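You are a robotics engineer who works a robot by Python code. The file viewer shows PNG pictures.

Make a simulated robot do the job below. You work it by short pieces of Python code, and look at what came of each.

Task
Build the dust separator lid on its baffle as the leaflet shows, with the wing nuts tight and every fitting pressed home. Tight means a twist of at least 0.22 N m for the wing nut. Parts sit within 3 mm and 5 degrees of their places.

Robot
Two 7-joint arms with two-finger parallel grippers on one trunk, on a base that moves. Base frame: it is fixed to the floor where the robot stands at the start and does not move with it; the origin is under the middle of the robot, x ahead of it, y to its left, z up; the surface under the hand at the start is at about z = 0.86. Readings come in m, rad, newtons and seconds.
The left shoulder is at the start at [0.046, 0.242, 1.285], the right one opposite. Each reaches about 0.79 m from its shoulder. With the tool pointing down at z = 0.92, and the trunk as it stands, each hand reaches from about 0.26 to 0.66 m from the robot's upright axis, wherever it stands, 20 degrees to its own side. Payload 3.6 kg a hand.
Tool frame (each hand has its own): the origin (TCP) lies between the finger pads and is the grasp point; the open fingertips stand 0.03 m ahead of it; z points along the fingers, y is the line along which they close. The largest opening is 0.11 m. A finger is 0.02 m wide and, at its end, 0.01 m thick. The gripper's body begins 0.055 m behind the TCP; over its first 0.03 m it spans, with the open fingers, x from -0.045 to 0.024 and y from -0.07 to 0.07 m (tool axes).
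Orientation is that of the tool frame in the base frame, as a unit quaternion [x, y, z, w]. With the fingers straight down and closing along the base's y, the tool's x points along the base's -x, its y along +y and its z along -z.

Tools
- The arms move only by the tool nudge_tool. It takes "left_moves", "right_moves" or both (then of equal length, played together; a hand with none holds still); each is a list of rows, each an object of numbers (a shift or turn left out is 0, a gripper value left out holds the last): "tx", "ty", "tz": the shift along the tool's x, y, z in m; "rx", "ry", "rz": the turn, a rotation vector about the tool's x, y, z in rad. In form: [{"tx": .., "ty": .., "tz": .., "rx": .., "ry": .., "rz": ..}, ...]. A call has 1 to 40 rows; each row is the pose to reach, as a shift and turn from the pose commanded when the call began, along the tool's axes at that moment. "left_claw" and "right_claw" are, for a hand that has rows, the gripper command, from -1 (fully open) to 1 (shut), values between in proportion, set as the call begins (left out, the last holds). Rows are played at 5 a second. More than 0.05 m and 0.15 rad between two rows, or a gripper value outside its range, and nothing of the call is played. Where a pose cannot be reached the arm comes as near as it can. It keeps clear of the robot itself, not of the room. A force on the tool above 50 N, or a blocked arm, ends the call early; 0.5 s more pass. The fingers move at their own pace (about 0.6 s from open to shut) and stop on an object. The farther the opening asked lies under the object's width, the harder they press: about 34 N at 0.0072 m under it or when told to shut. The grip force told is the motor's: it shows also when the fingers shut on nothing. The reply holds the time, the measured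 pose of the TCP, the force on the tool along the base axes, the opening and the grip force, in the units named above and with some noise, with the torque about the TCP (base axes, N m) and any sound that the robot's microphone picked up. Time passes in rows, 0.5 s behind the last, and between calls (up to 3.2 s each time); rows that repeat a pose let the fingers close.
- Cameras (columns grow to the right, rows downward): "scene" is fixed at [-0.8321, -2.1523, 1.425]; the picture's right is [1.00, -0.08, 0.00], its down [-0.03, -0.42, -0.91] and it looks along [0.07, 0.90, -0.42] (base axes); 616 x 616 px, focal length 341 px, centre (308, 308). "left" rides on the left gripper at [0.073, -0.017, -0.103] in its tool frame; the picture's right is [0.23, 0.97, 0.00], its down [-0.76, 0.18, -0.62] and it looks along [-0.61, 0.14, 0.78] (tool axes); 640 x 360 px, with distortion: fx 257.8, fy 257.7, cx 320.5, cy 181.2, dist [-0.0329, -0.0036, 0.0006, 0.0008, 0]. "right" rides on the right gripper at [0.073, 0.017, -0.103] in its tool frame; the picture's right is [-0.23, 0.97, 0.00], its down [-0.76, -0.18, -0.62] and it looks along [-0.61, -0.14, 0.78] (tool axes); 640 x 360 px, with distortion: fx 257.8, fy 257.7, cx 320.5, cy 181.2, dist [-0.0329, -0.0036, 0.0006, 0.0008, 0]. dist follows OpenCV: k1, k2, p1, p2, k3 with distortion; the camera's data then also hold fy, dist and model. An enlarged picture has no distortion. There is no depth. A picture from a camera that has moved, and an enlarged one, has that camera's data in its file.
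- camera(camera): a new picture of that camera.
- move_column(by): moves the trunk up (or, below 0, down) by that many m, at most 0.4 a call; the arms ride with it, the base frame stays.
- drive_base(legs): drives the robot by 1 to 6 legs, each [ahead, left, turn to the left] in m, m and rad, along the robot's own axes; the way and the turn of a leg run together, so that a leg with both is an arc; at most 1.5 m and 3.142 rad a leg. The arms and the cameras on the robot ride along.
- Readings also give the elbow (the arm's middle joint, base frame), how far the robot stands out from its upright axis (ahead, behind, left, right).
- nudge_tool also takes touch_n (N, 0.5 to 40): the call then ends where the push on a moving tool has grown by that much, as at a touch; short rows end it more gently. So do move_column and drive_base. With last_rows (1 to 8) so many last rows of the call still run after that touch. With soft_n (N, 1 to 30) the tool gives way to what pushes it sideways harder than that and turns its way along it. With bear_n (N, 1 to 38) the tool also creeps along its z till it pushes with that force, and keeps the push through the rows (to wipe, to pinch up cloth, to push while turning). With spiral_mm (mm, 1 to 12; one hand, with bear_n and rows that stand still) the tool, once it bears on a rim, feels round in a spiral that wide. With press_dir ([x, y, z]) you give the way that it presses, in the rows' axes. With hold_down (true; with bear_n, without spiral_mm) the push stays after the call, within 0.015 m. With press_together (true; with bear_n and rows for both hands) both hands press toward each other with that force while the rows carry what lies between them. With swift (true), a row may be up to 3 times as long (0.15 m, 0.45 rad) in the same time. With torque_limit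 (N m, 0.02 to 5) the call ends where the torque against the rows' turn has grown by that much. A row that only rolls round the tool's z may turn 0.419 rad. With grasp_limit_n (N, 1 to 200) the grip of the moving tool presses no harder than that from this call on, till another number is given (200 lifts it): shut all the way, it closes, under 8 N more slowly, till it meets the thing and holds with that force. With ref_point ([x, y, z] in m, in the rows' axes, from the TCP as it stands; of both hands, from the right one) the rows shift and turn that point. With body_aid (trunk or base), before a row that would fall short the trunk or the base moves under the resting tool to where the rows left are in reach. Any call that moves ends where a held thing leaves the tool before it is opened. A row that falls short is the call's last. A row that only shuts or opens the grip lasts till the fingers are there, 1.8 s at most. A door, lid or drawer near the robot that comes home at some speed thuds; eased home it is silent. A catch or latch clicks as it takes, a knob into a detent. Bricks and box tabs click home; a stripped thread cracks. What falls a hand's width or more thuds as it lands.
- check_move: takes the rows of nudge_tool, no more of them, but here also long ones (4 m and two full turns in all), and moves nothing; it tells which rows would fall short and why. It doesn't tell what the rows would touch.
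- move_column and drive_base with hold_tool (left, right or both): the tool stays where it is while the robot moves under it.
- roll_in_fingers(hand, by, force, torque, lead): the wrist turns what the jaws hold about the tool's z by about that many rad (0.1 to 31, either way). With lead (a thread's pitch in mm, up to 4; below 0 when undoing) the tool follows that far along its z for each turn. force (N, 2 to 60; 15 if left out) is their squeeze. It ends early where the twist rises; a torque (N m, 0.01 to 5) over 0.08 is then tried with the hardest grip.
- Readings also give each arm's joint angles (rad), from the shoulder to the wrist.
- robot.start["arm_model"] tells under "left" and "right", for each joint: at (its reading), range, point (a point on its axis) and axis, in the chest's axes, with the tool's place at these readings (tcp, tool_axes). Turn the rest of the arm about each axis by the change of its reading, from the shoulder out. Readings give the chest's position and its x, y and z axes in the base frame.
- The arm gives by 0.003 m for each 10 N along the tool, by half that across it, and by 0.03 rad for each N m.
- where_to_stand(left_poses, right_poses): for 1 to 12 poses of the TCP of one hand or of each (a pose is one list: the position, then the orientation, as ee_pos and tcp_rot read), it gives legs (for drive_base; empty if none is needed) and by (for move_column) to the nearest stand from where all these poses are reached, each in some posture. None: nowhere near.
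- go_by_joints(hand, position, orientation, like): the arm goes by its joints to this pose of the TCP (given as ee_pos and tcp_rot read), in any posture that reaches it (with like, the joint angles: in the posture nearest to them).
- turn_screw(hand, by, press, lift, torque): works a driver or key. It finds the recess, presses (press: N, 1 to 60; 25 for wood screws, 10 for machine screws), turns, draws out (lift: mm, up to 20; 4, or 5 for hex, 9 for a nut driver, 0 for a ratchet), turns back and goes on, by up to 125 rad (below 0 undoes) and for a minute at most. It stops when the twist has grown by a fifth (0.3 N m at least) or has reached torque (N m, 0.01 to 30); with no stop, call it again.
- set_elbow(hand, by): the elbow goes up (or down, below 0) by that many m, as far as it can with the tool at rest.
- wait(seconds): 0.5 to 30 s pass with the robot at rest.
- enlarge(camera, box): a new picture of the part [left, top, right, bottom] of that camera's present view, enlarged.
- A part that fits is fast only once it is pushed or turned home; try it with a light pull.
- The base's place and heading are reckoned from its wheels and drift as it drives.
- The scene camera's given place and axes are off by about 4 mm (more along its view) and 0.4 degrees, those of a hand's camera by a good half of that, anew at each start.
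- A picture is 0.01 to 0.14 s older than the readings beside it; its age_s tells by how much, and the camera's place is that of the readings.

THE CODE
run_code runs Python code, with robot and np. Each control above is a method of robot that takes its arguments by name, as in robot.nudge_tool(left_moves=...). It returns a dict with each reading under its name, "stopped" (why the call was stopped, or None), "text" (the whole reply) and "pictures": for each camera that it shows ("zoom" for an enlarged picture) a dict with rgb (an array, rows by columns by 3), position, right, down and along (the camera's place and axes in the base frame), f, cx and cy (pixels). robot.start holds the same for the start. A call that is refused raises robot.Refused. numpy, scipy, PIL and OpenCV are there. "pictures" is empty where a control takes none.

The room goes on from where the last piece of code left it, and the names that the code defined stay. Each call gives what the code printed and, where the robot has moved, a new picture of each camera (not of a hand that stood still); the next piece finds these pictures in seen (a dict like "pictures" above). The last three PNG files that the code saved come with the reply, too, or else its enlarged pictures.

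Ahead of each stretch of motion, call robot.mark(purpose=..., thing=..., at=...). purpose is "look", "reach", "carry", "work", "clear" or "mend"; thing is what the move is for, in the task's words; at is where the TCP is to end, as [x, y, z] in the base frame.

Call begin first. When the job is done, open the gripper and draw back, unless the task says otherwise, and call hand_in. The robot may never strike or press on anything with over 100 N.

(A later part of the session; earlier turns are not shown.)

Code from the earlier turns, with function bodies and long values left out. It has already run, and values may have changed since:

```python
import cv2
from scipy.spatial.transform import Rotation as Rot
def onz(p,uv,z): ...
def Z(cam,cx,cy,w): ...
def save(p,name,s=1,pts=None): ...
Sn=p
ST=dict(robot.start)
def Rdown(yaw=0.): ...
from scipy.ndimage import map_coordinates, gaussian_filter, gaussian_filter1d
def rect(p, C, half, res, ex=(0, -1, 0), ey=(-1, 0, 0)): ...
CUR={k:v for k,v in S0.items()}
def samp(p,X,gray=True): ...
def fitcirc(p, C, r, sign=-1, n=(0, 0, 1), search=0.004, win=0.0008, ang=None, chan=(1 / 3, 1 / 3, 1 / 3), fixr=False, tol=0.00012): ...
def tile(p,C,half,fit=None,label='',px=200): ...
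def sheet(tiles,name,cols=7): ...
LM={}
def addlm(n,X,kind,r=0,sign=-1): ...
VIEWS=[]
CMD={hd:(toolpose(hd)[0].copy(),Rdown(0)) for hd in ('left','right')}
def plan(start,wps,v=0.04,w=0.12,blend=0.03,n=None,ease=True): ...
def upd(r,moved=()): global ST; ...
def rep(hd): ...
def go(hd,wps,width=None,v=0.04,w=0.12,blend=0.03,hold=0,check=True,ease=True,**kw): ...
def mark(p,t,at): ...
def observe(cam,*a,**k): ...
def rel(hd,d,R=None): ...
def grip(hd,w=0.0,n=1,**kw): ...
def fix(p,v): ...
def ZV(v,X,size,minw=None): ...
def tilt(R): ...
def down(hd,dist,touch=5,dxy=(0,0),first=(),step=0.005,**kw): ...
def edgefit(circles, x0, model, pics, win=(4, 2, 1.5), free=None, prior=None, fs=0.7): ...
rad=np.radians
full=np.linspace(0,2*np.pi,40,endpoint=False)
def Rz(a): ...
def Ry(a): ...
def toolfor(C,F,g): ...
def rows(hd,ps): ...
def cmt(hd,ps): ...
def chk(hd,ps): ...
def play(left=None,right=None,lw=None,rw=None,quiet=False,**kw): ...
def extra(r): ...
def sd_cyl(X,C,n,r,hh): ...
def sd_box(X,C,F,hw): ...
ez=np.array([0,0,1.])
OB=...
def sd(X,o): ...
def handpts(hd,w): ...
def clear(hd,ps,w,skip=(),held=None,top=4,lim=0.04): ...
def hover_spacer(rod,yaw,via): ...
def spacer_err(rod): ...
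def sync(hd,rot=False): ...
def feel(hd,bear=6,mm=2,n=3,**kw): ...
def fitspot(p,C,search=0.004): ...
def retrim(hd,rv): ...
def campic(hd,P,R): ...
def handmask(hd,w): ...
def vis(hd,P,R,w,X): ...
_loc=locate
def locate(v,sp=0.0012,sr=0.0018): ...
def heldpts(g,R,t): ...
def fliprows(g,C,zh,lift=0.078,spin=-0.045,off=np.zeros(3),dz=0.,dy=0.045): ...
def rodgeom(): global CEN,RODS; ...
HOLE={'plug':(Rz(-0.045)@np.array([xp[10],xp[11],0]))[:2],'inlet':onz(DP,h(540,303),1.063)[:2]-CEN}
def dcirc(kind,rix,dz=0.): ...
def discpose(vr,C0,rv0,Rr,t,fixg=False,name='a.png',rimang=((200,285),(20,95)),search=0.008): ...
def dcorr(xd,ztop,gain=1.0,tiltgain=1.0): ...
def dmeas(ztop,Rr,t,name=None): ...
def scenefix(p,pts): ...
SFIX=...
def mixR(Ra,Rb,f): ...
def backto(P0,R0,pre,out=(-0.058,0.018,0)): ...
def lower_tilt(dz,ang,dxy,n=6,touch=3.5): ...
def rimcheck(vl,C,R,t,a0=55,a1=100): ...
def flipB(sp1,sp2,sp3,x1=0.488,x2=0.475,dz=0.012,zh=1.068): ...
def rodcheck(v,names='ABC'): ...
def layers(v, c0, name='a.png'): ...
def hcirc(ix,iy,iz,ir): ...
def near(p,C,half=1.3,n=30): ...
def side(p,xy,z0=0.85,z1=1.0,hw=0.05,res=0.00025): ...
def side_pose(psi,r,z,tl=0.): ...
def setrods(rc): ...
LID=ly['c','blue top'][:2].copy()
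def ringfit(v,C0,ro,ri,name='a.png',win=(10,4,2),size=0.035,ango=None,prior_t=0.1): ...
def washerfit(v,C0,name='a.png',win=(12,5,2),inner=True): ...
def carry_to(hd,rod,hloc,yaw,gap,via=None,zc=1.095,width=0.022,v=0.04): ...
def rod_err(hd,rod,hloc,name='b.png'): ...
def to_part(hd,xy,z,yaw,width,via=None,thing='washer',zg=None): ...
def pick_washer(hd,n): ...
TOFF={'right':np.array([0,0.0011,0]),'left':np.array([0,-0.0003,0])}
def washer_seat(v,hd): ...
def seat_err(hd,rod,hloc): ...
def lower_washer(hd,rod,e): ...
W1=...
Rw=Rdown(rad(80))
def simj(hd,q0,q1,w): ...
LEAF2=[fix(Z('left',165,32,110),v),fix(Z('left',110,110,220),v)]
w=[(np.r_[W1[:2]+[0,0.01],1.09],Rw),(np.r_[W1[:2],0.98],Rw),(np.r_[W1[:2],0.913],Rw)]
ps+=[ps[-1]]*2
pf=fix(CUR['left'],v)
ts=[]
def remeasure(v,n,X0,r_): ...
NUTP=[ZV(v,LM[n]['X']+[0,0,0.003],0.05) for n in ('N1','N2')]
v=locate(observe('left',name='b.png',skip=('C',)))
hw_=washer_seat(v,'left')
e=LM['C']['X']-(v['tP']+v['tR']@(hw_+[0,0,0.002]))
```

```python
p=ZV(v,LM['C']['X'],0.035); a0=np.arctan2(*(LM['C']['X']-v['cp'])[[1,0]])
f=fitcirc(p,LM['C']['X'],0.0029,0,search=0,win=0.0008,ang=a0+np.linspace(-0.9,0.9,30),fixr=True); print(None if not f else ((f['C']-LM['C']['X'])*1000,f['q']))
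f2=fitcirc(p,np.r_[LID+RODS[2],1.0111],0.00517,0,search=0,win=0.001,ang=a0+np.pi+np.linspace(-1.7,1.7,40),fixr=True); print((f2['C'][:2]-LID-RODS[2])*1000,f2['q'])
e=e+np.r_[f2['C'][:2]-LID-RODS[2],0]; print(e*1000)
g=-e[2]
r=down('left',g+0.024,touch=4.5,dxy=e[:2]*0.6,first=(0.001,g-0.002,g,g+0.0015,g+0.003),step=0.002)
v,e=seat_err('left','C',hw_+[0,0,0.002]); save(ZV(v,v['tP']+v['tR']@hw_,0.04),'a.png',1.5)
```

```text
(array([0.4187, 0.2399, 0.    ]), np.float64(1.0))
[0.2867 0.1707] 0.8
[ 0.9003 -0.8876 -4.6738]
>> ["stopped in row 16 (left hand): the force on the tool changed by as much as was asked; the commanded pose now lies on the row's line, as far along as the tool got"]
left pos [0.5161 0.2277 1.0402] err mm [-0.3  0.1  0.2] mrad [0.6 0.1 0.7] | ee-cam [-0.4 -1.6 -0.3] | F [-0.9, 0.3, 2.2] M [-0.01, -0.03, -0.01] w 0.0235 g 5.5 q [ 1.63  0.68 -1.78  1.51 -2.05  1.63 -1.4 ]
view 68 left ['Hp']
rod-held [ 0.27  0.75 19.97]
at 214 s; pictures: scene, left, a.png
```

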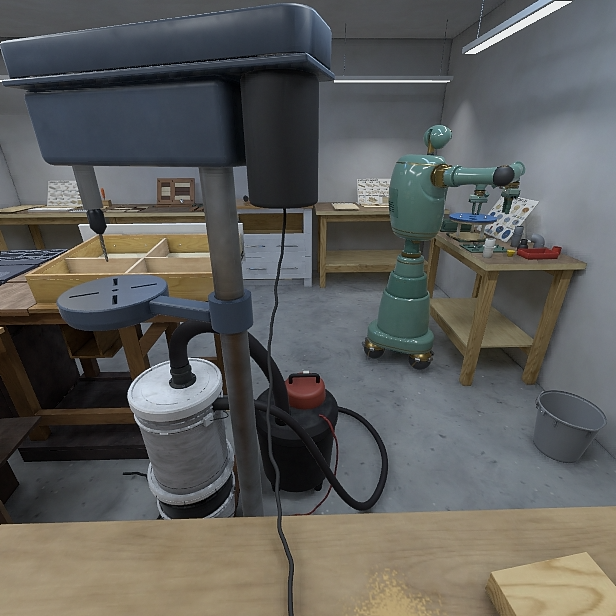

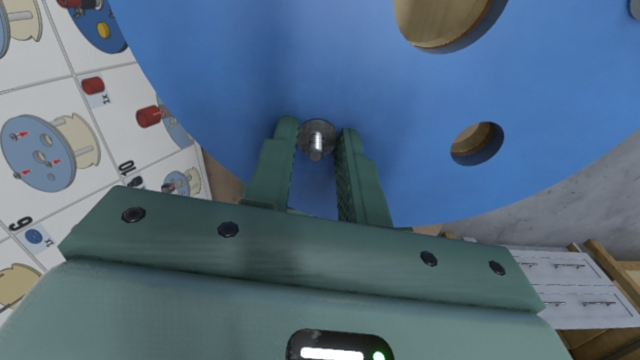

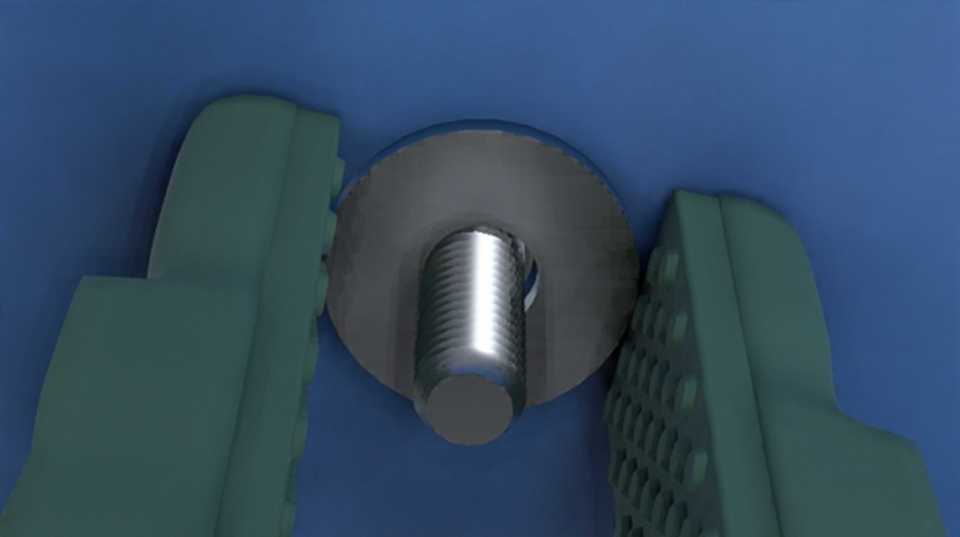

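```python
def wingang(p,X,z=0.0815):
    # heading from the two wing roots on the hub's top face
    th=np.linspace(0,np.pi,360,endpoint=False); D=np.stack([np.cos(th),np.sin(th),0*th],1)
    s=lambda r,sg:samp(p,X+sg*r*D).mean(1)
    base=np.nanmedian(np.r_[s(0.0072,1),s(0.0072,-1)])
    d=np.abs(s(0.0073,1)-base)+np.abs(s(0.0073,-1)-base); d=gaussian_filter1d(np.nan_to_num(d),14,mode='wrap'); return th[d.argmax()]
ims=[]
for n,p in (('N1',fix(VIEWS[26]['pics']['N1'],VIEWS[26])),('N2',NUTP[1]),('N3',fix(VIEWS[0]['pics']['N3'],VIEWS[0]))):
    a=wingang(p,LM[n]['X']); LM[n]['ang']=a; print(n,np.degrees(a))
    im=tile(p,LM[n]['X'],0.022,None,n,400)
    for s in (-1,1): cv2.circle(im,(int(200-s*np.sin(a)*0.0073/0.044*400),int(200-s*np.cos(a)*0.0073/0.044*400)),2,(255,0,255),-1)
    ims.append(im)
save(np.hstack(ims),'a.png')
a=LM['N2']['ang']; ex=np.array([np.cos(a),np.sin(a),0])
im=np.ascontiguousarray(rect(NUTP[1],LM['N2']['X']+np.array([ex[1],-ex[0],0])*0.0013,(0.025,0.016),0.00005,ex=ex,ey=(0,0,-1)))
for k in range(-25,26,5): cv2.line(im,(500+k*20,0),(500+k*20,640),(255,255,0),1) if k%10==0 else cv2.line(im,(500+k*20,0),(500+k*20,20),(255,255,0),1)
for k in range(-15,16,5): cv2.line(im,(0,320-k*20),(1000,320-k*20),(255,255,0),1); cv2.putText(im,str(k+10),(2,316-k*20),0,0.5,(255,255,0))
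save(im,'b.png')
save(side(Sn|SFIX,LM['N1']['X'][:2],0.86,0.9,0.03,0.00008),'c.png')
```

```text
N1 146.0
N2 102.0
N3 82.0
at 214 s; pictures: a.png, b.png, c.png
```

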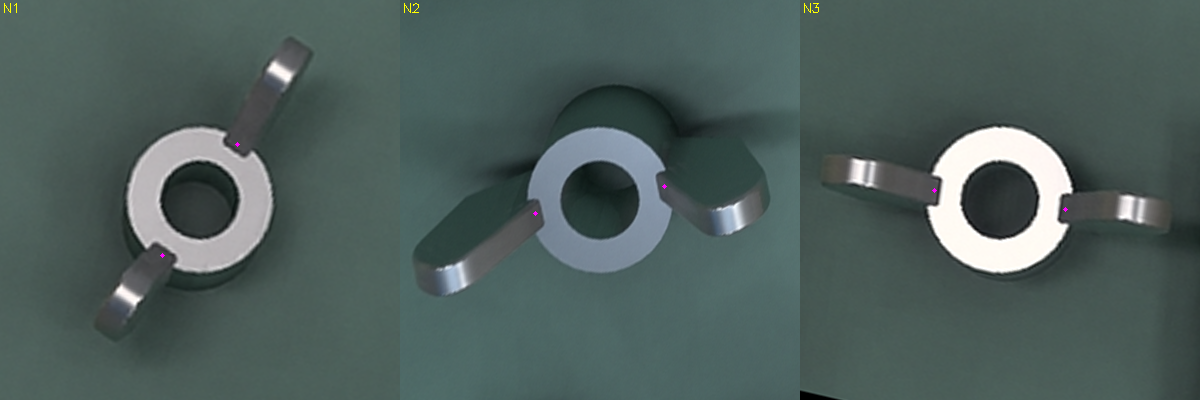

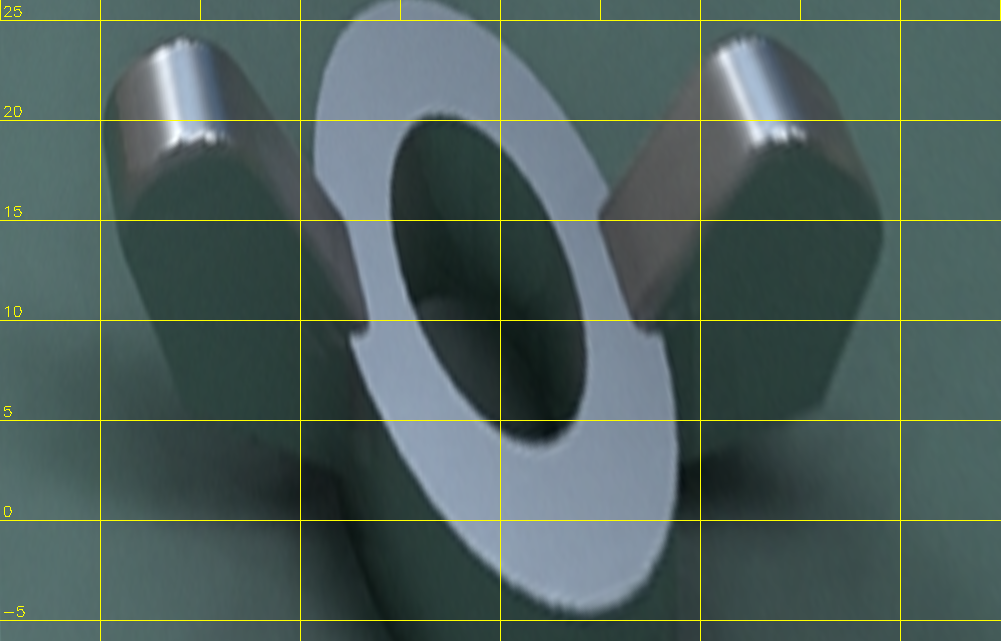

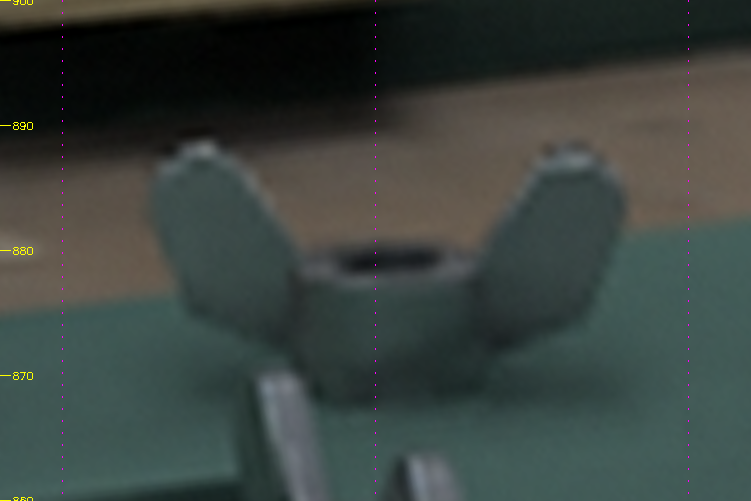

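```python
def nutOB(n):
    a=LM[n]['ang']; OB[n]=('b',np.r_[LM[n]['X'][:2],0.8785],Rz(a),(0.019,0.002,0.0095)); OB[n+'h']=('c',np.r_[LM[n]['X'][:2],0.874],ez,0.008,0.005)
for n in ('N1','N2','N3'): nutOB(n)
def to_part(hd,xy,z,yaw,width,via=None,thing='washer',zg=None,zc=1.09):
    P0,R0=CMD[hd]; R=Rdown(yaw); tgt=np.r_[xy,z]
    d=np.array(xy)-LID; e=LID+d/np.linalg.norm(d)*0.2
    w=[(np.r_[P0[:2],max(P0[2],zc)],R0),(np.r_[e if via is None else via,zc],mixR(R0,R,0.9)),(np.r_[xy,z+0.09],R),(np.r_[xy,z+0.03],R)]
    ps=plan(CMD[hd],w,blend=0.03,v=0.035)[:-1]+[(np.r_[xy,z+dz],R) for dz in (0.022,0.012,0.005,0.001,0,0)]; clear(hd,ps[1:],width,skip=('bench',))
    if not chk(hd,ps): raise RuntimeError('reach')
    mark('reach',thing,np.r_[xy,zg or z]); play(**{hd:ps,hd[0]+'w':width})
mark('clear','washer',CMD['left'][0]+[0,0,0.05]); grip('left',0.032,quiet=True,grasp_limit_n=200)
to_part('left',LM['N1']['X'][:2],0.925,LM['N1']['ang'],0.028,via=(0.405,-0.06),thing='wing nut',zg=0.9)
v=locate(observe('left',name='a.png')); e=LM['N1']['X']-(v['tP']+v['tR']@TOFF['left']); print(e*1000,np.degrees(np.arctan2(-v['tR'][1,0],-v['tR'][0,0])),tilt(v['tR']))
```

```text
clearance [('N2', 'finger', 10, 18), ('N1', 'finger', 14, 18), ('N1h', 'finger', 17, 18), ('rodC', 'finger', 18, 0)]
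left pos [ 0.3882 -0.0809  0.9258] err mm [0.2 0.5 0.8] mrad [ 1.5  2.8 -3.9] | ee-cam [-0.7 -1.4 -0.4] | F [-0.8, 0.5, 1.2] M [-0.01, 0.02, 0.04] w 0.0272 g 0.1 q [ 1.26 -0.06 -1.71  1.34 -2.41  1.66  0.36]
view 69 left ['N1', 'N2', 'N3', 'P1', 'P5', 'P6']
[  0.1623  -0.1363 -47.1194] 145.7668731826281 [1.6 2.9]
at 219 s; pictures: scene, left, a.png
```

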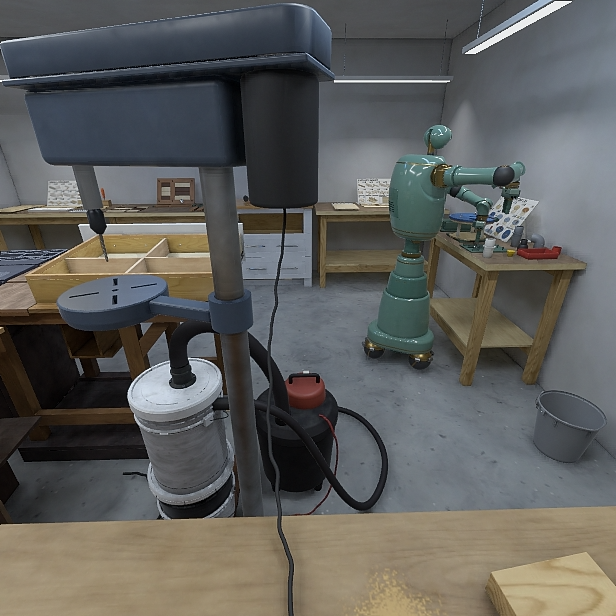

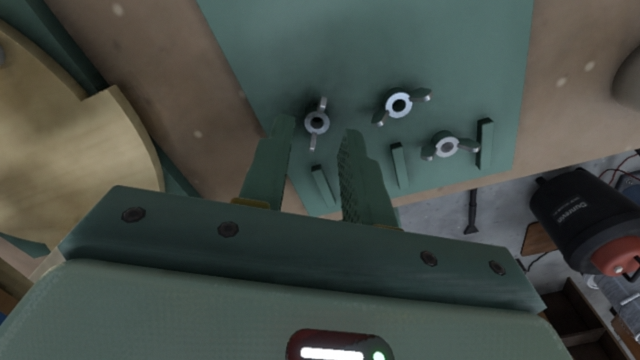

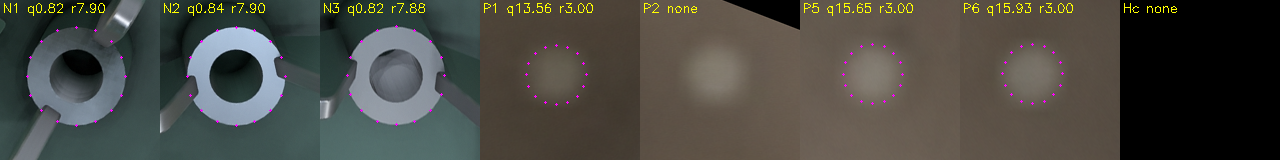

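```python
def nut_seat(v,hd,zguess=0.0215,name='a.png'):
    C0=v['tP']+v['tR']@(TOFF[hd]+[0,0,zguess]); p=ZV(v,C0,0.04)
    f=fitcirc(p,C0,0.0042,0,search=0.003,win=0.0006,fixr=True); C1=f['C']
    ax_=np.arctan2(v['tR'][1,0],v['tR'][0,0])
    def cf(r):
        def g(x):
            F=Rot.from_rotvec([x[3],x[4],0]).as_matrix(); return x[:3],F[:,0],F[:,1],r
        return g
    aa=np.r_[np.linspace(0.45,1.2,14),np.linspace(1.95,2.75,14)]
    x,ov=edgefit([(cf(0.008),ax_+np.r_[aa,-aa],[0]),(cf(0.0042),full,[0])],np.r_[C1,0,0],None,[p],win=(5,3,2),prior=np.array([0.01,0.01,0.0007,0.02,0.02]))
    if name: save(p,name,1.5,ov[0])
    t=v['tR'].T@(x[:3]-v['tP']); print('hub top in tool mm',(t*1000).round(2),'tilt mrad',(x[3:5]*1000).round(0)); return t
def pick_nut(hd,n,v):
    e=LM[n]['X']-(v['tP']+v['tR']@TOFF[hd]); dz=v['tP'][2]-0.9003
    go(hd,[rel(hd,(e[0]*0.7,e[1]*0.7,-dz))],v=0.008,hold=1,quiet=True)
    grip(hd,0.0,n=2,grasp_limit_n=20); LM[n]['on']=False; OB.pop(n); OB.pop(n+'h')
    v=locate(observe(hd,name=None)); return nut_seat(v,hd,v['tP'][2]-0.879)
def carry_nut(hd,rod,hn,yaw0,yaw1,via,gap=0.004,zc=1.1):
    X=LM[rod]['X']; R=Rdown(yaw1); tg=X+[0,0,gap]-R@(hn+[0,0,0.01]); P0,R0=CMD[hd]; Y=lambda f:Rdown(yaw0+(yaw1-yaw0)*f)
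    w=[(np.r_[P0[:2],0.93],R0),(np.r_[P0[:2],zc-0.025],Y(0.03)),(np.r_[via,zc+0.005],Y(0.4)),(np.r_[(np.array(via)+tg[:2]*3)/4,zc],Y(0.8)),(np.r_[tg[:2],zc-0.01],R),(tg,R)]
    ps=plan(CMD[hd],w,blend=0.03,v=0.035,w=0.14); ps+=[ps[-1]]*2; clear(hd,ps,0.016,skip=('bench',)); print(len(ps))
    if not chk(hd,ps): raise RuntimeError('reach')
    mark('carry','wing nut',tg); play(**{hd:ps})
hn=pick_nut('left','N1',v)
if 0.012<ST['left_width']<0.018:
    carry_nut('left','C',hn,rad(146),rad(305),(0.43,0.04))
    v=locate(observe('left',name='b.png',skip=('C',))); hn=nut_seat(v,'left',hn[2],'c.png')
    e=LM['C']['X']-(v['tP']+v['tR']@(hn+[0,0,0.01])); print(e*1000,tilt(v['tR']))
```

```text
left pos [ 0.3879 -0.0809  0.8998] err mm [-0.2  0.6  0.6] mrad [ 2.4  5.2 -3. ] | ee-cam [ 1.1 -1.3 -0.2] | F [-0.5, 0.1, 0.6] M [0.03, 0.03, -0.01] w 0.0153 g 17.6 q [ 1.21 -0.08 -1.73  1.27 -2.43  1.61  0.35]
view 70 left ['N2', 'N3', 'P1', 'P5']
n 95 inl 0.62 med 0.44
hub top in tool mm [-0.65 -0.02 21.19] tilt mrad [3. 2.]
clearance [('rodC', 'finger', 6, 26), ('N2', 'finger', 14, 0), ('blue', 'body', 18, 0), ('N2h', 'finger', 23, 0)]
29
left pos [0.5176 0.2306 1.0643] err mm [ 1.9  2.  -1.9] mrad [ 2.9 -3.2 -2.1] | ee-cam [-0.6 -0.4  1.4] | F [0.5, 0.5, -0.1] M [0.04, 0.0, 0.01] w 0.0153 g 18.3 q [ 1.34  0.68 -1.26  1.52 -2.51  2.07  2.28]
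view 71 left ['P5', 'P6', 'Hc', 'Hi']
n 89 inl 0.67 med 0.25
hub top in tool mm [-0.71  0.   21.27] tilt mrad [ 3. -3.]
[-0.9462 -2.0948 -3.1964] [ 2.6 -3.3]
at 227 s; pictures: scene, left, a.png, b.png, c.png
```

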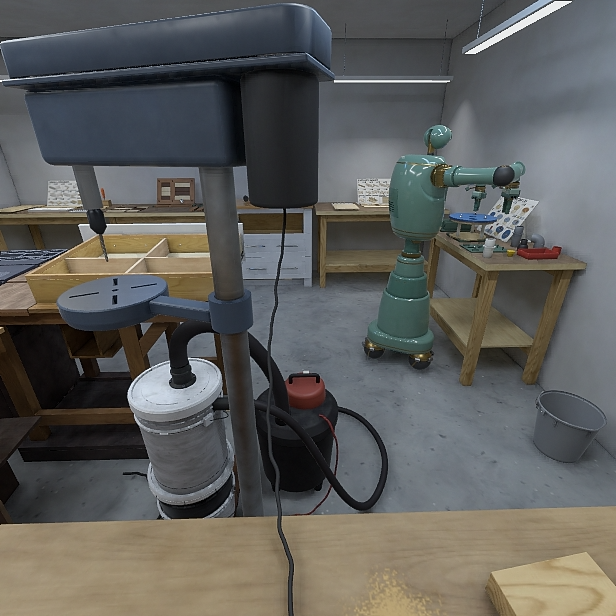

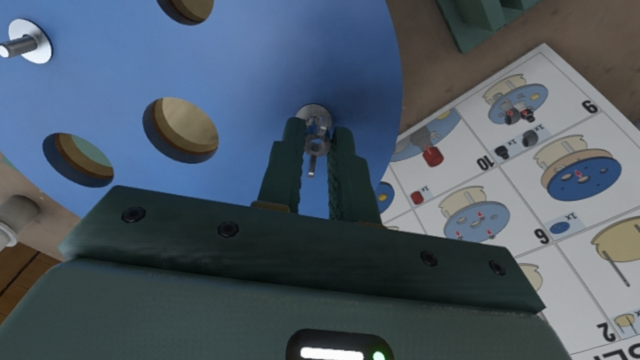

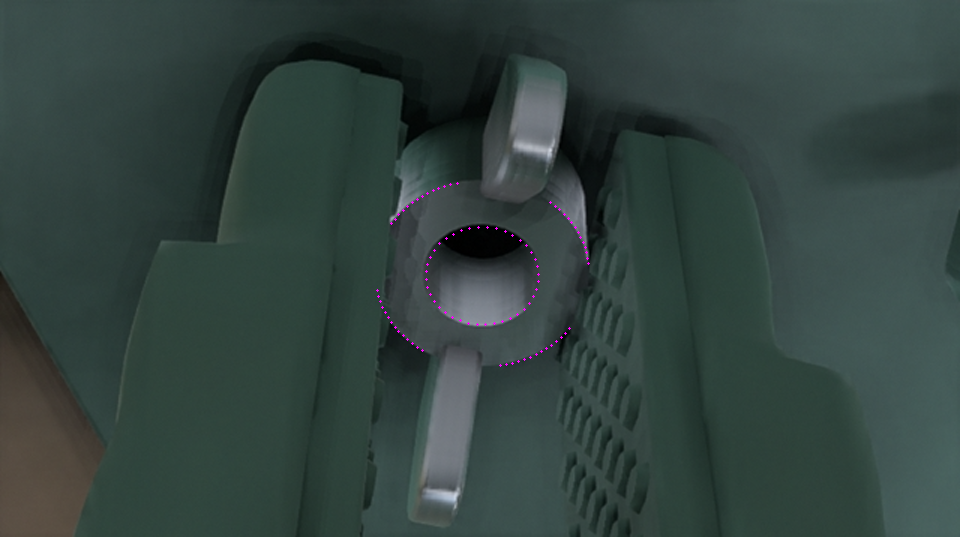

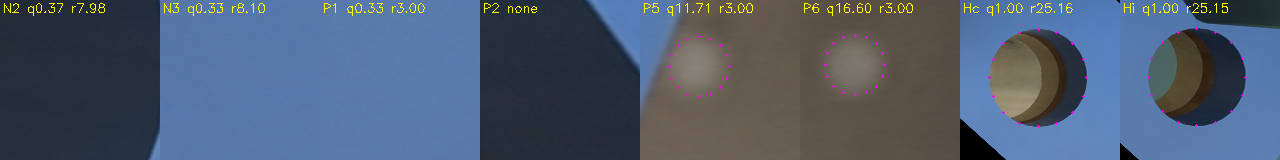

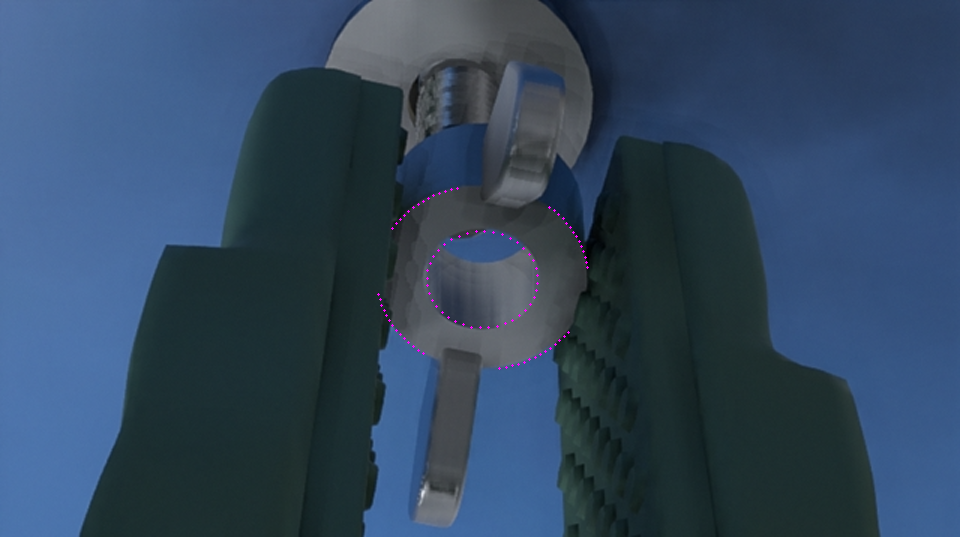

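```python
rep('left')
v,e=seat_err('left','C',hn+[0,0,0.01])
p=ZV(v,LM['C']['X']+[0,0,0.003],0.07)
save(p,'a.png',1.5)
save(CUR['left'],'b.png',1.5)
print(ST['text'])
```

```text
left pos [0.5176 0.2306 1.0643] err mm [ 1.9  2.  -1.9] mrad [ 2.9 -3.2 -2.1] | ee-cam [-0.6 -0.4  1.4] | F [0.5, 0.5, -0.1] M [0.04, 0.0, 0.01] w 0.0153 g 18.3 q [ 1.34  0.68 -1.26  1.52 -2.51  2.07  2.28]
view 72 left ['P5', 'P6', 'Hc', 'Hi']
rod-held [-0.95 -2.09 -3.19]
time_s: 227.2
left_ee_pos: [0.517, 0.2302, 1.0657]
left_tcp_rot: [0.462, 0.887, 0.001, 0.001]
left_wrist_force: [0.5, 0.5, -0.1]
left_mean force: [0.32, -0.41, -0.66]
left_moment: [0.04, 0.0, 0.01]
left_width: 0.0153
left_finger_force: 18.3
left_joint angles: [1.34, 0.677, -1.257, 1.525, -2.512, 2.072, 2.278]
left_elbow: [0.2946, 0.4188, 1.2319]
right_ee_pos: [0.3888, -0.301, 1.1379]
right_tcp_rot: [0.101, 0.995, 0.002, -0.002]
right_wrist_force: [-0.3, -0.3, 0.0]
right_mean force: [-0.19, 0.14, -0.23]
right_moment: [-0.01, -0.05, -0.01]
right_width: 0.034
right_finger_force: 0.1
right_joint angles: [1.766, 1.159, -1.621, 2.094, -2.126, 1.958, -2.644]
right_elbow: [0.1943, -0.5169, 1.3185]
left joints allow a turn about the tool's z of: [5.585, -0.873]
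trunk travel left (down, up): [-0.413, 0.35]
robot x, y, heading: [-0.001, 0.0036, 0.001]
stands out: [0.577, 0.281, 0.49, 0.582]
chest position: [0.0244, -0.0007, 1.2985]
chest axes: [[0.9978, 0.0, -0.0662], [0.0, 1.0, 0.0001], [0.0662, -0.0001, 0.9978]]
at 227 s; pictures: a.png, b.png
```

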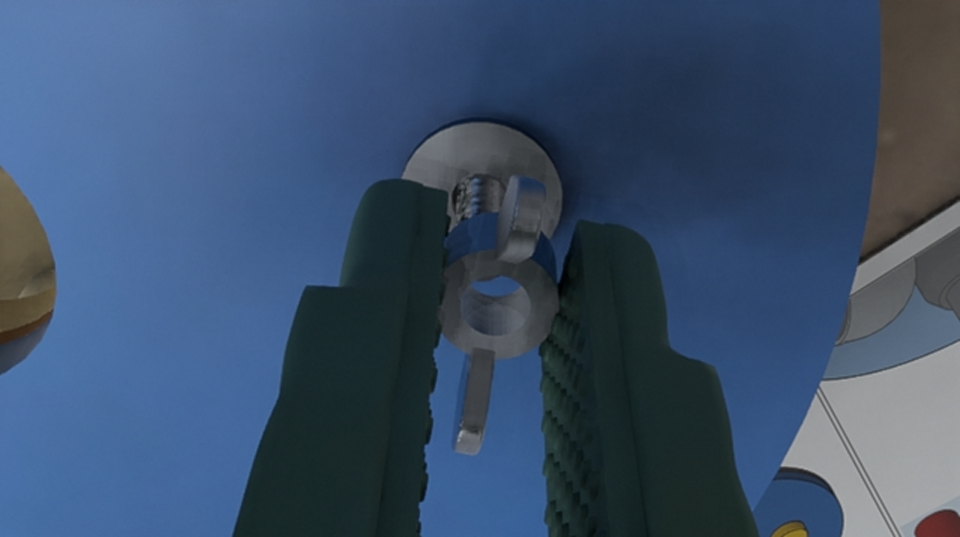

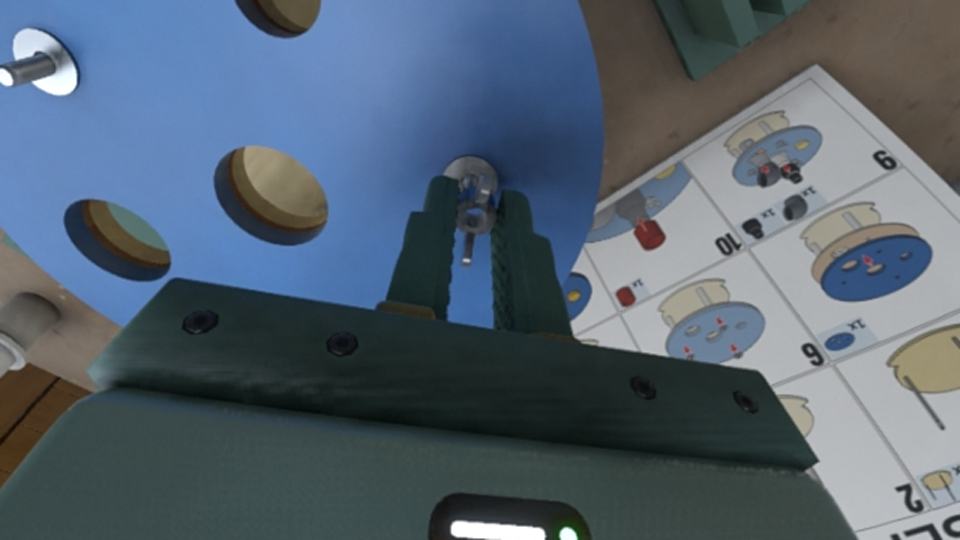

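```python
mark('carry','wing nut',CMD['left'][0]+[e[0],e[1],-0.004])
P,R=CMD['left']
play(left=[(P+[0.5*e[0],0.5*e[1],-0.0005],R),(P+[0.65*e[0],0.65*e[1],-0.0015],R)])
v,e=seat_err('left','C',hn+[0,0,0.01])
p=ZV(v,LM['C']['X']+[0,0,0.003],0.05)
save(p,'a.png',1.5)
```

```text
left pos [0.5157 0.2293 1.0646] err mm [ 0.6  2.  -0.1] mrad [ 1.6 -2.  -2.9] | ee-cam [-0.1 -3.2 -1.3] | F [0.6, 0.0, -0.2] M [0.03, -0.01, 0.01] w 0.0153 g 17.8 q [ 1.34  0.67 -1.26  1.53 -2.51  2.07  2.28]
view 73 left ['A', 'P5', 'P6', 'Hc', 'Hi']
rod-held [ 0.34  0.31 -1.88]
at 228 s; pictures: scene, a.png
```

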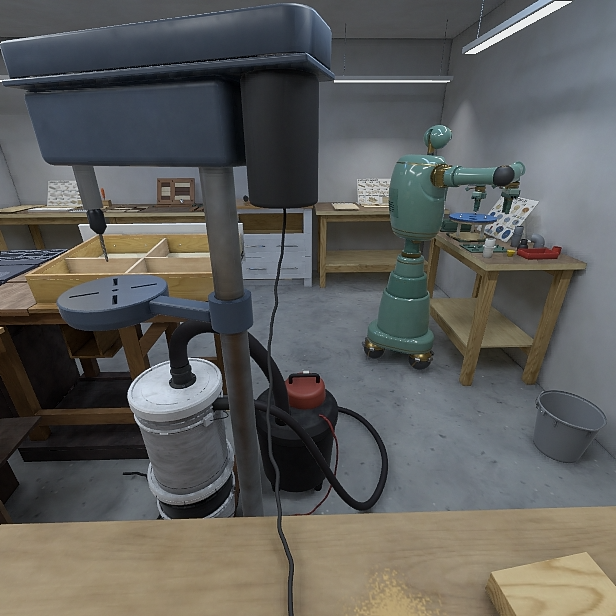

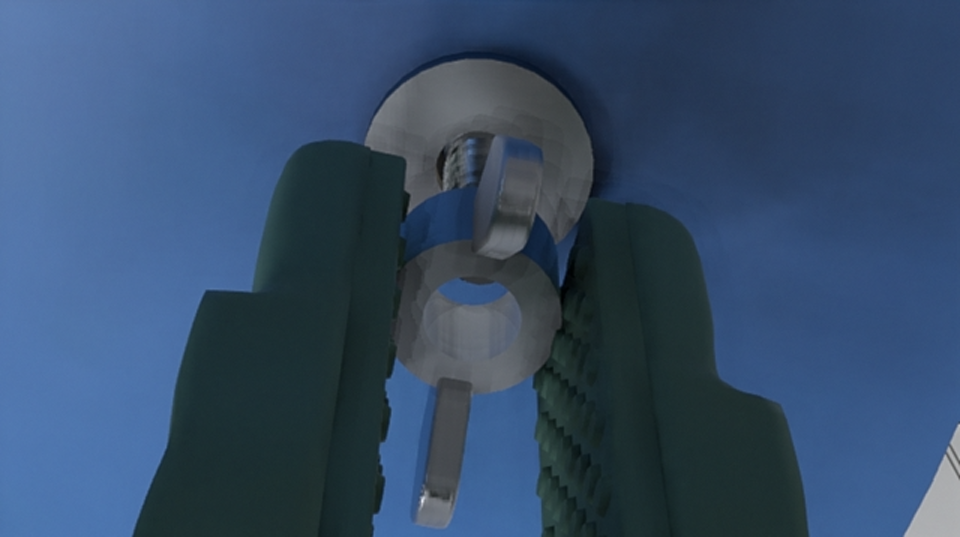

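```python
r=down('left',0.006,touch=3,step=0.0015)
print(r['stopped'])
v,e=seat_err('left','C',hn+[0,0,0.01])
p=ZV(v,LM['C']['X']+[0,0,0.003],0.05)
save(p,'a.png',1.5)
```

```text
left pos [0.5152 0.228  1.0601] err mm [0.1 0.8 1.3] mrad [ 1.5 -4.6 -1.1] | ee-cam [ 0.1 -1.1 -1. ] | F [1.8, 2.7, 0.7] M [0.08, -0.07, 0.02] w 0.0153 g 17.9 q [ 1.33  0.67 -1.26  1.53 -2.52  2.06  2.29]
None
view 74 left ['P6', 'Hc', 'Hi']
rod-held [0.32 0.32 3.17]
at 229 s; pictures: scene, left, a.png
```

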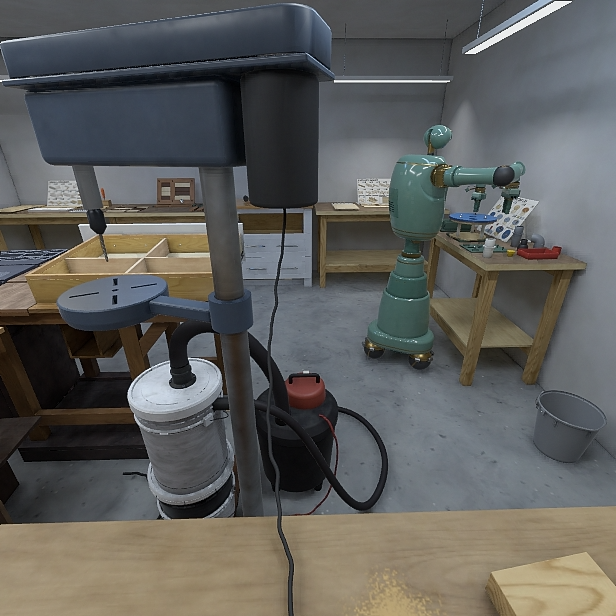

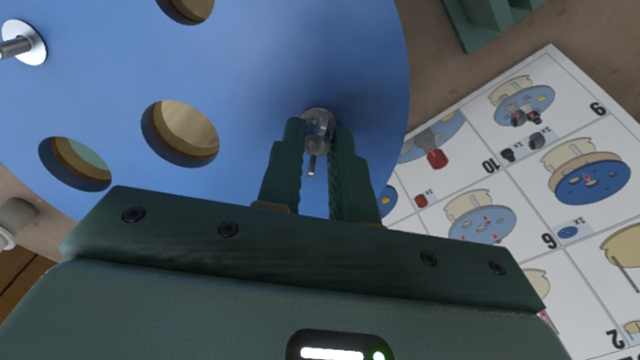

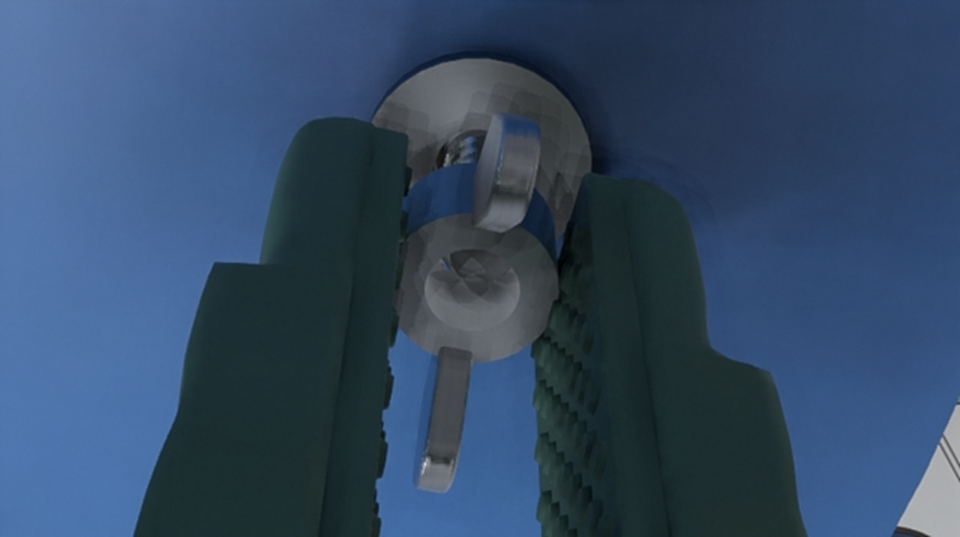

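```python
r=down('left',0.006,touch=3,step=0.002,dxy=(0.0003,0.0004))
print(r['stopped'])
v,e=seat_err('left','C',hn+[0,0,0.01])
hn2=nut_seat(v,'left',hn[2])
```

```text
left pos [0.5153 0.228  1.0528] err mm [-0.1  0.4  0. ] mrad [ 0.2 -3.2 -2.8] | ee-cam [ 0.7 -0.5 -0.4] | F [0.5, 0.4, 1.0] M [0.05, 0.0, -0.03] w 0.0153 g 18.0 q [ 1.31  0.67 -1.25  1.52 -2.52  2.05  2.29]
None
view 75 left ['P6', 'Hc', 'Hi']
rod-held [0.45 0.04 9.37]
n 90 inl 0.76 med 0.3
hub top in tool mm [-0.71  0.02 21.29] tilt mrad [ 1. -6.]
at 230 s; pictures: scene, left, a.png
```

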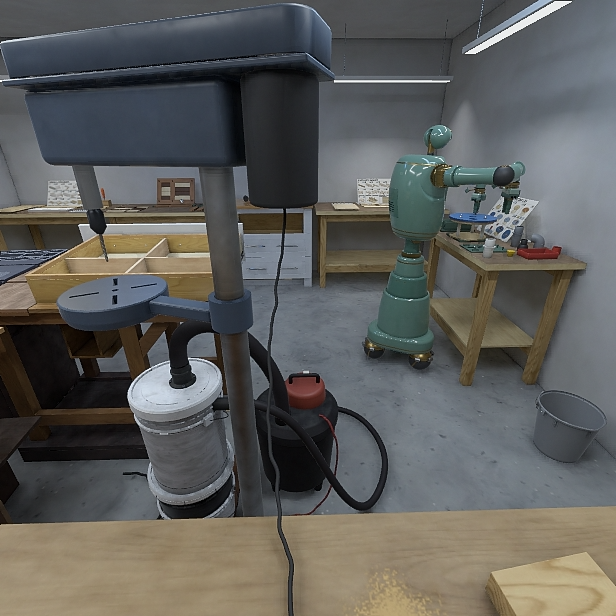

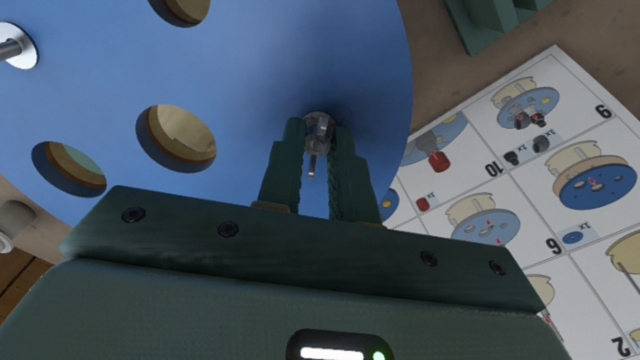

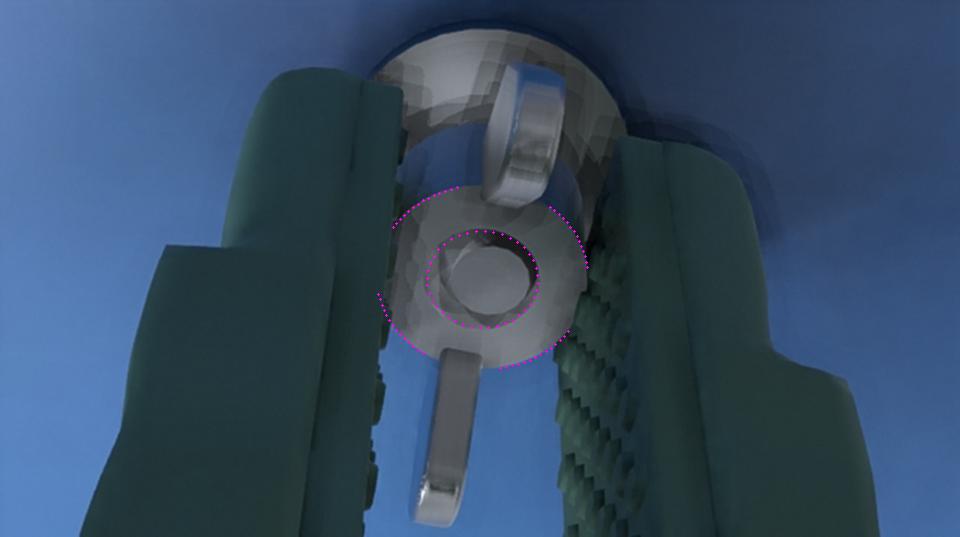

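```python
r=down('left',0.011,touch=3,step=0.002,dxy=(0.0002,0.0))
print(r['stopped'])
v,e=seat_err('left','C',hn+[0,0,0.01])
hn2=nut_seat(v,'left',hn[2])
```

```text
>> ["stopped in row 5 (left hand): the force on the tool changed by as much as was asked; the commanded pose now lies on the row's line, as far along as the tool got"]
left pos [0.5161 0.2294 1.0486] err mm [0.5 1.7 0.1] mrad [ 2.5 -4.6 -0.9] | ee-cam [-0.  -2.4 -0.1] | F [0.9, 0.4, -1.6] M [0.02, -0.07, 0.01] w 0.0153 g 18.4 q [ 1.3   0.67 -1.25  1.52 -2.52  2.04  2.3 ]
stopped in row 5 (left hand): the force on the tool changed by as much as was asked; the commanded pose now lies on the row's line, as far along as the tool got
view 76 left ['Hc', 'Hi']
rod-held [-0.25 -0.24 13.56]
n 83 inl 0.8 med 0.24
hub top in tool mm [-0.88  0.07 21.6 ] tilt mrad [-4. -5.]
at 232 s; pictures: scene, left, a.png
```

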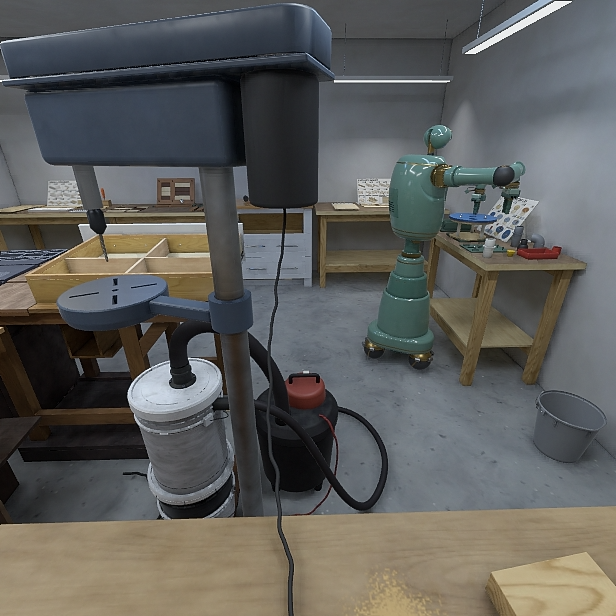

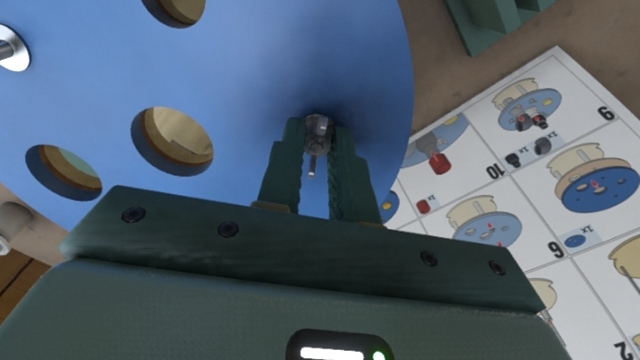

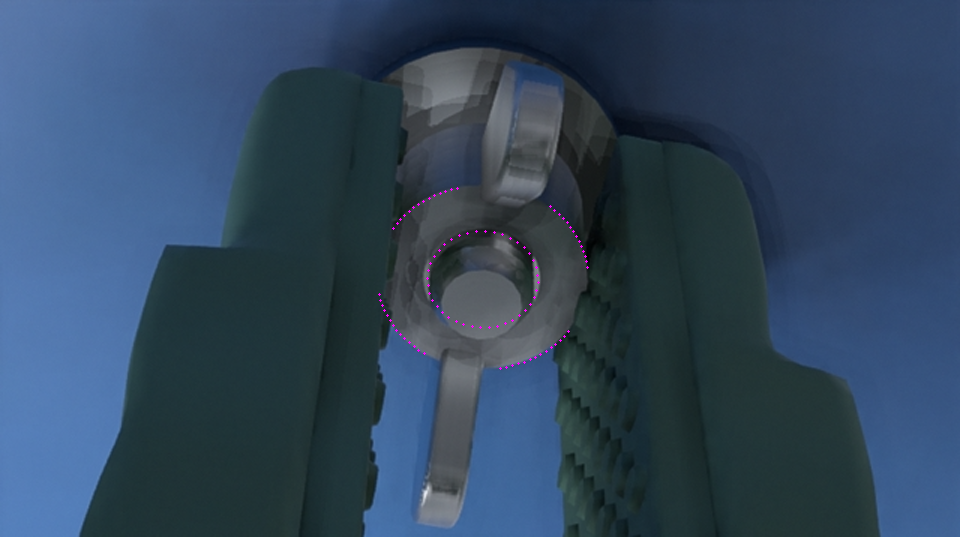

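```python
def yawof(R): return np.arctan2(-R[1,0],-R[0,0])
def roll(hd,ang,ax=(0,0),step=0.3,pitch=0.0,hold=0,**kw):
    n=int(np.ceil(abs(ang)/step)); a=np.linspace(0,ang,n+1)[1:]; a=np.r_[a,[ang]*hold]
    rws=[{'rz':float(t),**({'tz':float(pitch*t/2/np.pi)} if pitch else {})} for t in a]
    k={hd+'_moves':rws}
    if ax[0] or ax[1]: k['ref_point']=[float(ax[0]),float(ax[1]),0.]
    r=robot.nudge_tool(**k,**kw); upd(r); extra(r)
    P,R=CMD[hd]; A=np.r_[ax,0]; R1=R@Rot.from_rotvec([0,0,ang]).as_matrix()
    CMD[hd]=(P+R@A-R1@A+R[:,2]*pitch*ang/2/np.pi,R1)
    return r
mark('work','wing nut',CMD['left'][0]+[0,0,-0.001])
z0=v['tP'][2]
try:
    r=roll('left',2.6,ax=(-0.0008,0),step=0.29,bear_n=3,torque_limit=0.35)
    print(r['text'])
    rep('left')
    v,e=seat_err('left','C',hn+[0,0,0.01])
    hn2=nut_seat(v,'left',hn[2])
except robot.Refused as ex: print('refused',ex)
```

```text
time_s: 233.8
left_ee_pos: [0.5157, 0.2264, 1.0478]
left_tcp_rot: [0.978, -0.209, 0.001, 0.0]
left_wrist_force: [2.2, 2.0, 2.1]
left_moment: [0.06, -0.03, 0.01]
left_width: 0.0153
left_finger_force: 18.0
left_joint angles: [1.566, 0.691, -1.653, 1.517, -2.152, 1.73, -0.122]
left_elbow: [0.3015, 0.4163, 1.2766]
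right_ee_pos: [0.3889, -0.3008, 1.1378]
right_tcp_rot: [0.101, 0.995, 0.002, -0.002]
right_wrist_force: [0.6, 0.0, -0.5]
right_moment: [0.0, 0.01, 0.01]
right_width: 0.034
right_finger_force: 0.0
right_joint angles: [1.766, 1.159, -1.621, 2.094, -2.126, 1.958, -2.644]
right_elbow: [0.1943, -0.5169, 1.3185]
left joints allow a turn about the tool's z of: [2.967, -3.491]
trunk travel left (down, up): [-0.412, 0.351]
robot x, y, heading: [-0.001, 0.0036, 0.001]
stands out: [0.614, 0.281, 0.487, 0.582]
chest position: [0.0244, -0.0004, 1.2984]
chest axes: [[0.9978, 0.0, -0.0663], [0.0, 1.0, -0.0001], [0.0663, 0.0001, 0.9978]]
left pos [0.5178 0.2276 1.0478] err mm [ 1.   0.9 -0.7] mrad [-2.2 -2.  -4.3] | ee-cam [-2.1 -1.2 -0. ] | F [2.2, 2.0, 2.1] M [0.06, -0.03, 0.01] w 0.0153 g 18.0 q [ 1.57  0.69 -1.65  1.52 -2.15  1.73 -0.12]
view 77 left ['B', 'Hc', 'Hi']
rod-held [ 0.23 -0.   14.84]
n 55 inl 0.73 med 0.49
hub top in tool mm [-1.19  0.29 20.96] tilt mrad [-108.    2.]
at 234 s; pictures: scene, left, a.png
```

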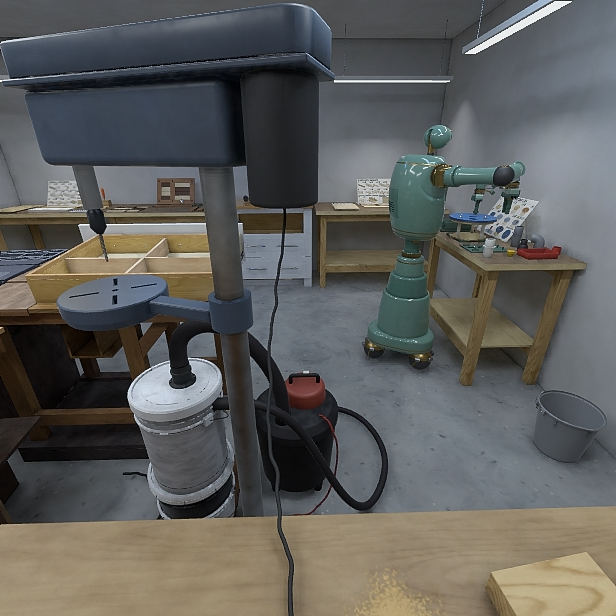

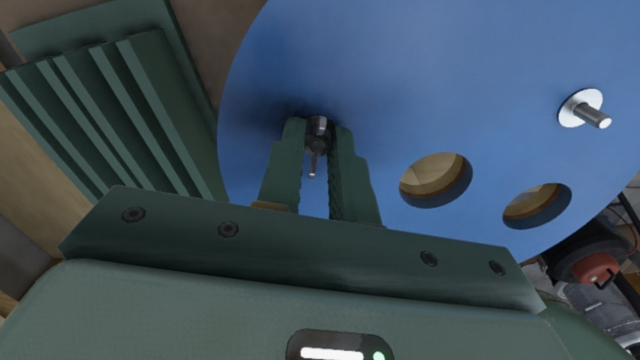

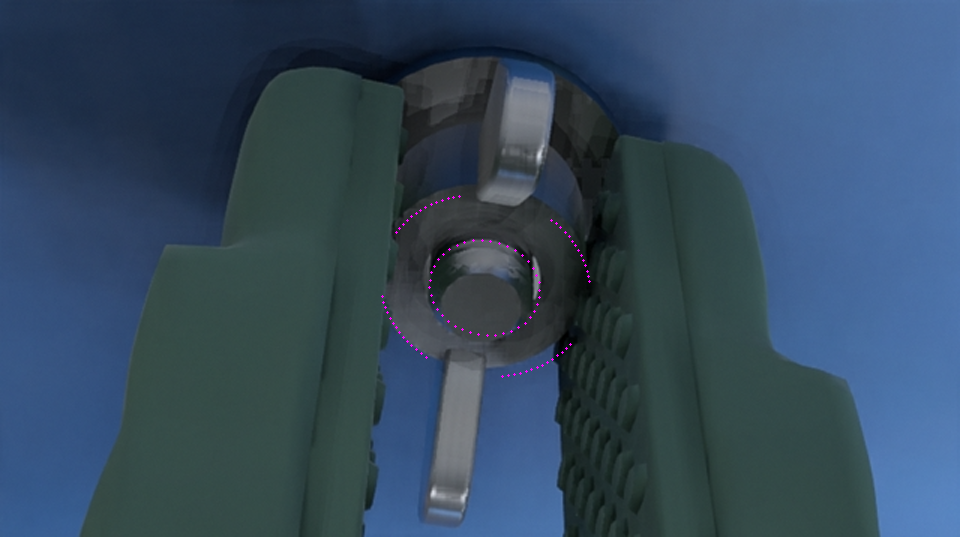

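```python
r=roll('left',2.8,ax=(-0.0008,0),step=0.35,bear_n=3,torque_limit=0.35)
print(r['stopped'],r["left joints allow a turn about the tool's z of"])
rep('left')
v,e=seat_err('left','C',hn+[0,0,0.01])
hn2=nut_seat(v,'left',hn[2])
```

```text
None [0.175, -6.283]
left pos [0.5155 0.2279 1.0475] err mm [ 0.2  0.9 -1. ] mrad [-0.9 -1.8 -7.3] | ee-cam [-0.5 -1.3  1.5] | F [-1.2, 2.0, 4.4] M [0.03, -0.04, 0.0] w 0.0145 g 19.6 q [ 1.75  0.66 -1.95  1.52 -1.9   1.51 -2.84]
view 78 left ['B', 'Hc']
rod-held [ 0.72 -0.14 15.34]
n 56 inl 0.71 med 0.52
hub top in tool mm [-3.77  0.35 21.7 ] tilt mrad [   1. -123.]
at 236 s; pictures: scene, left, a.png
```

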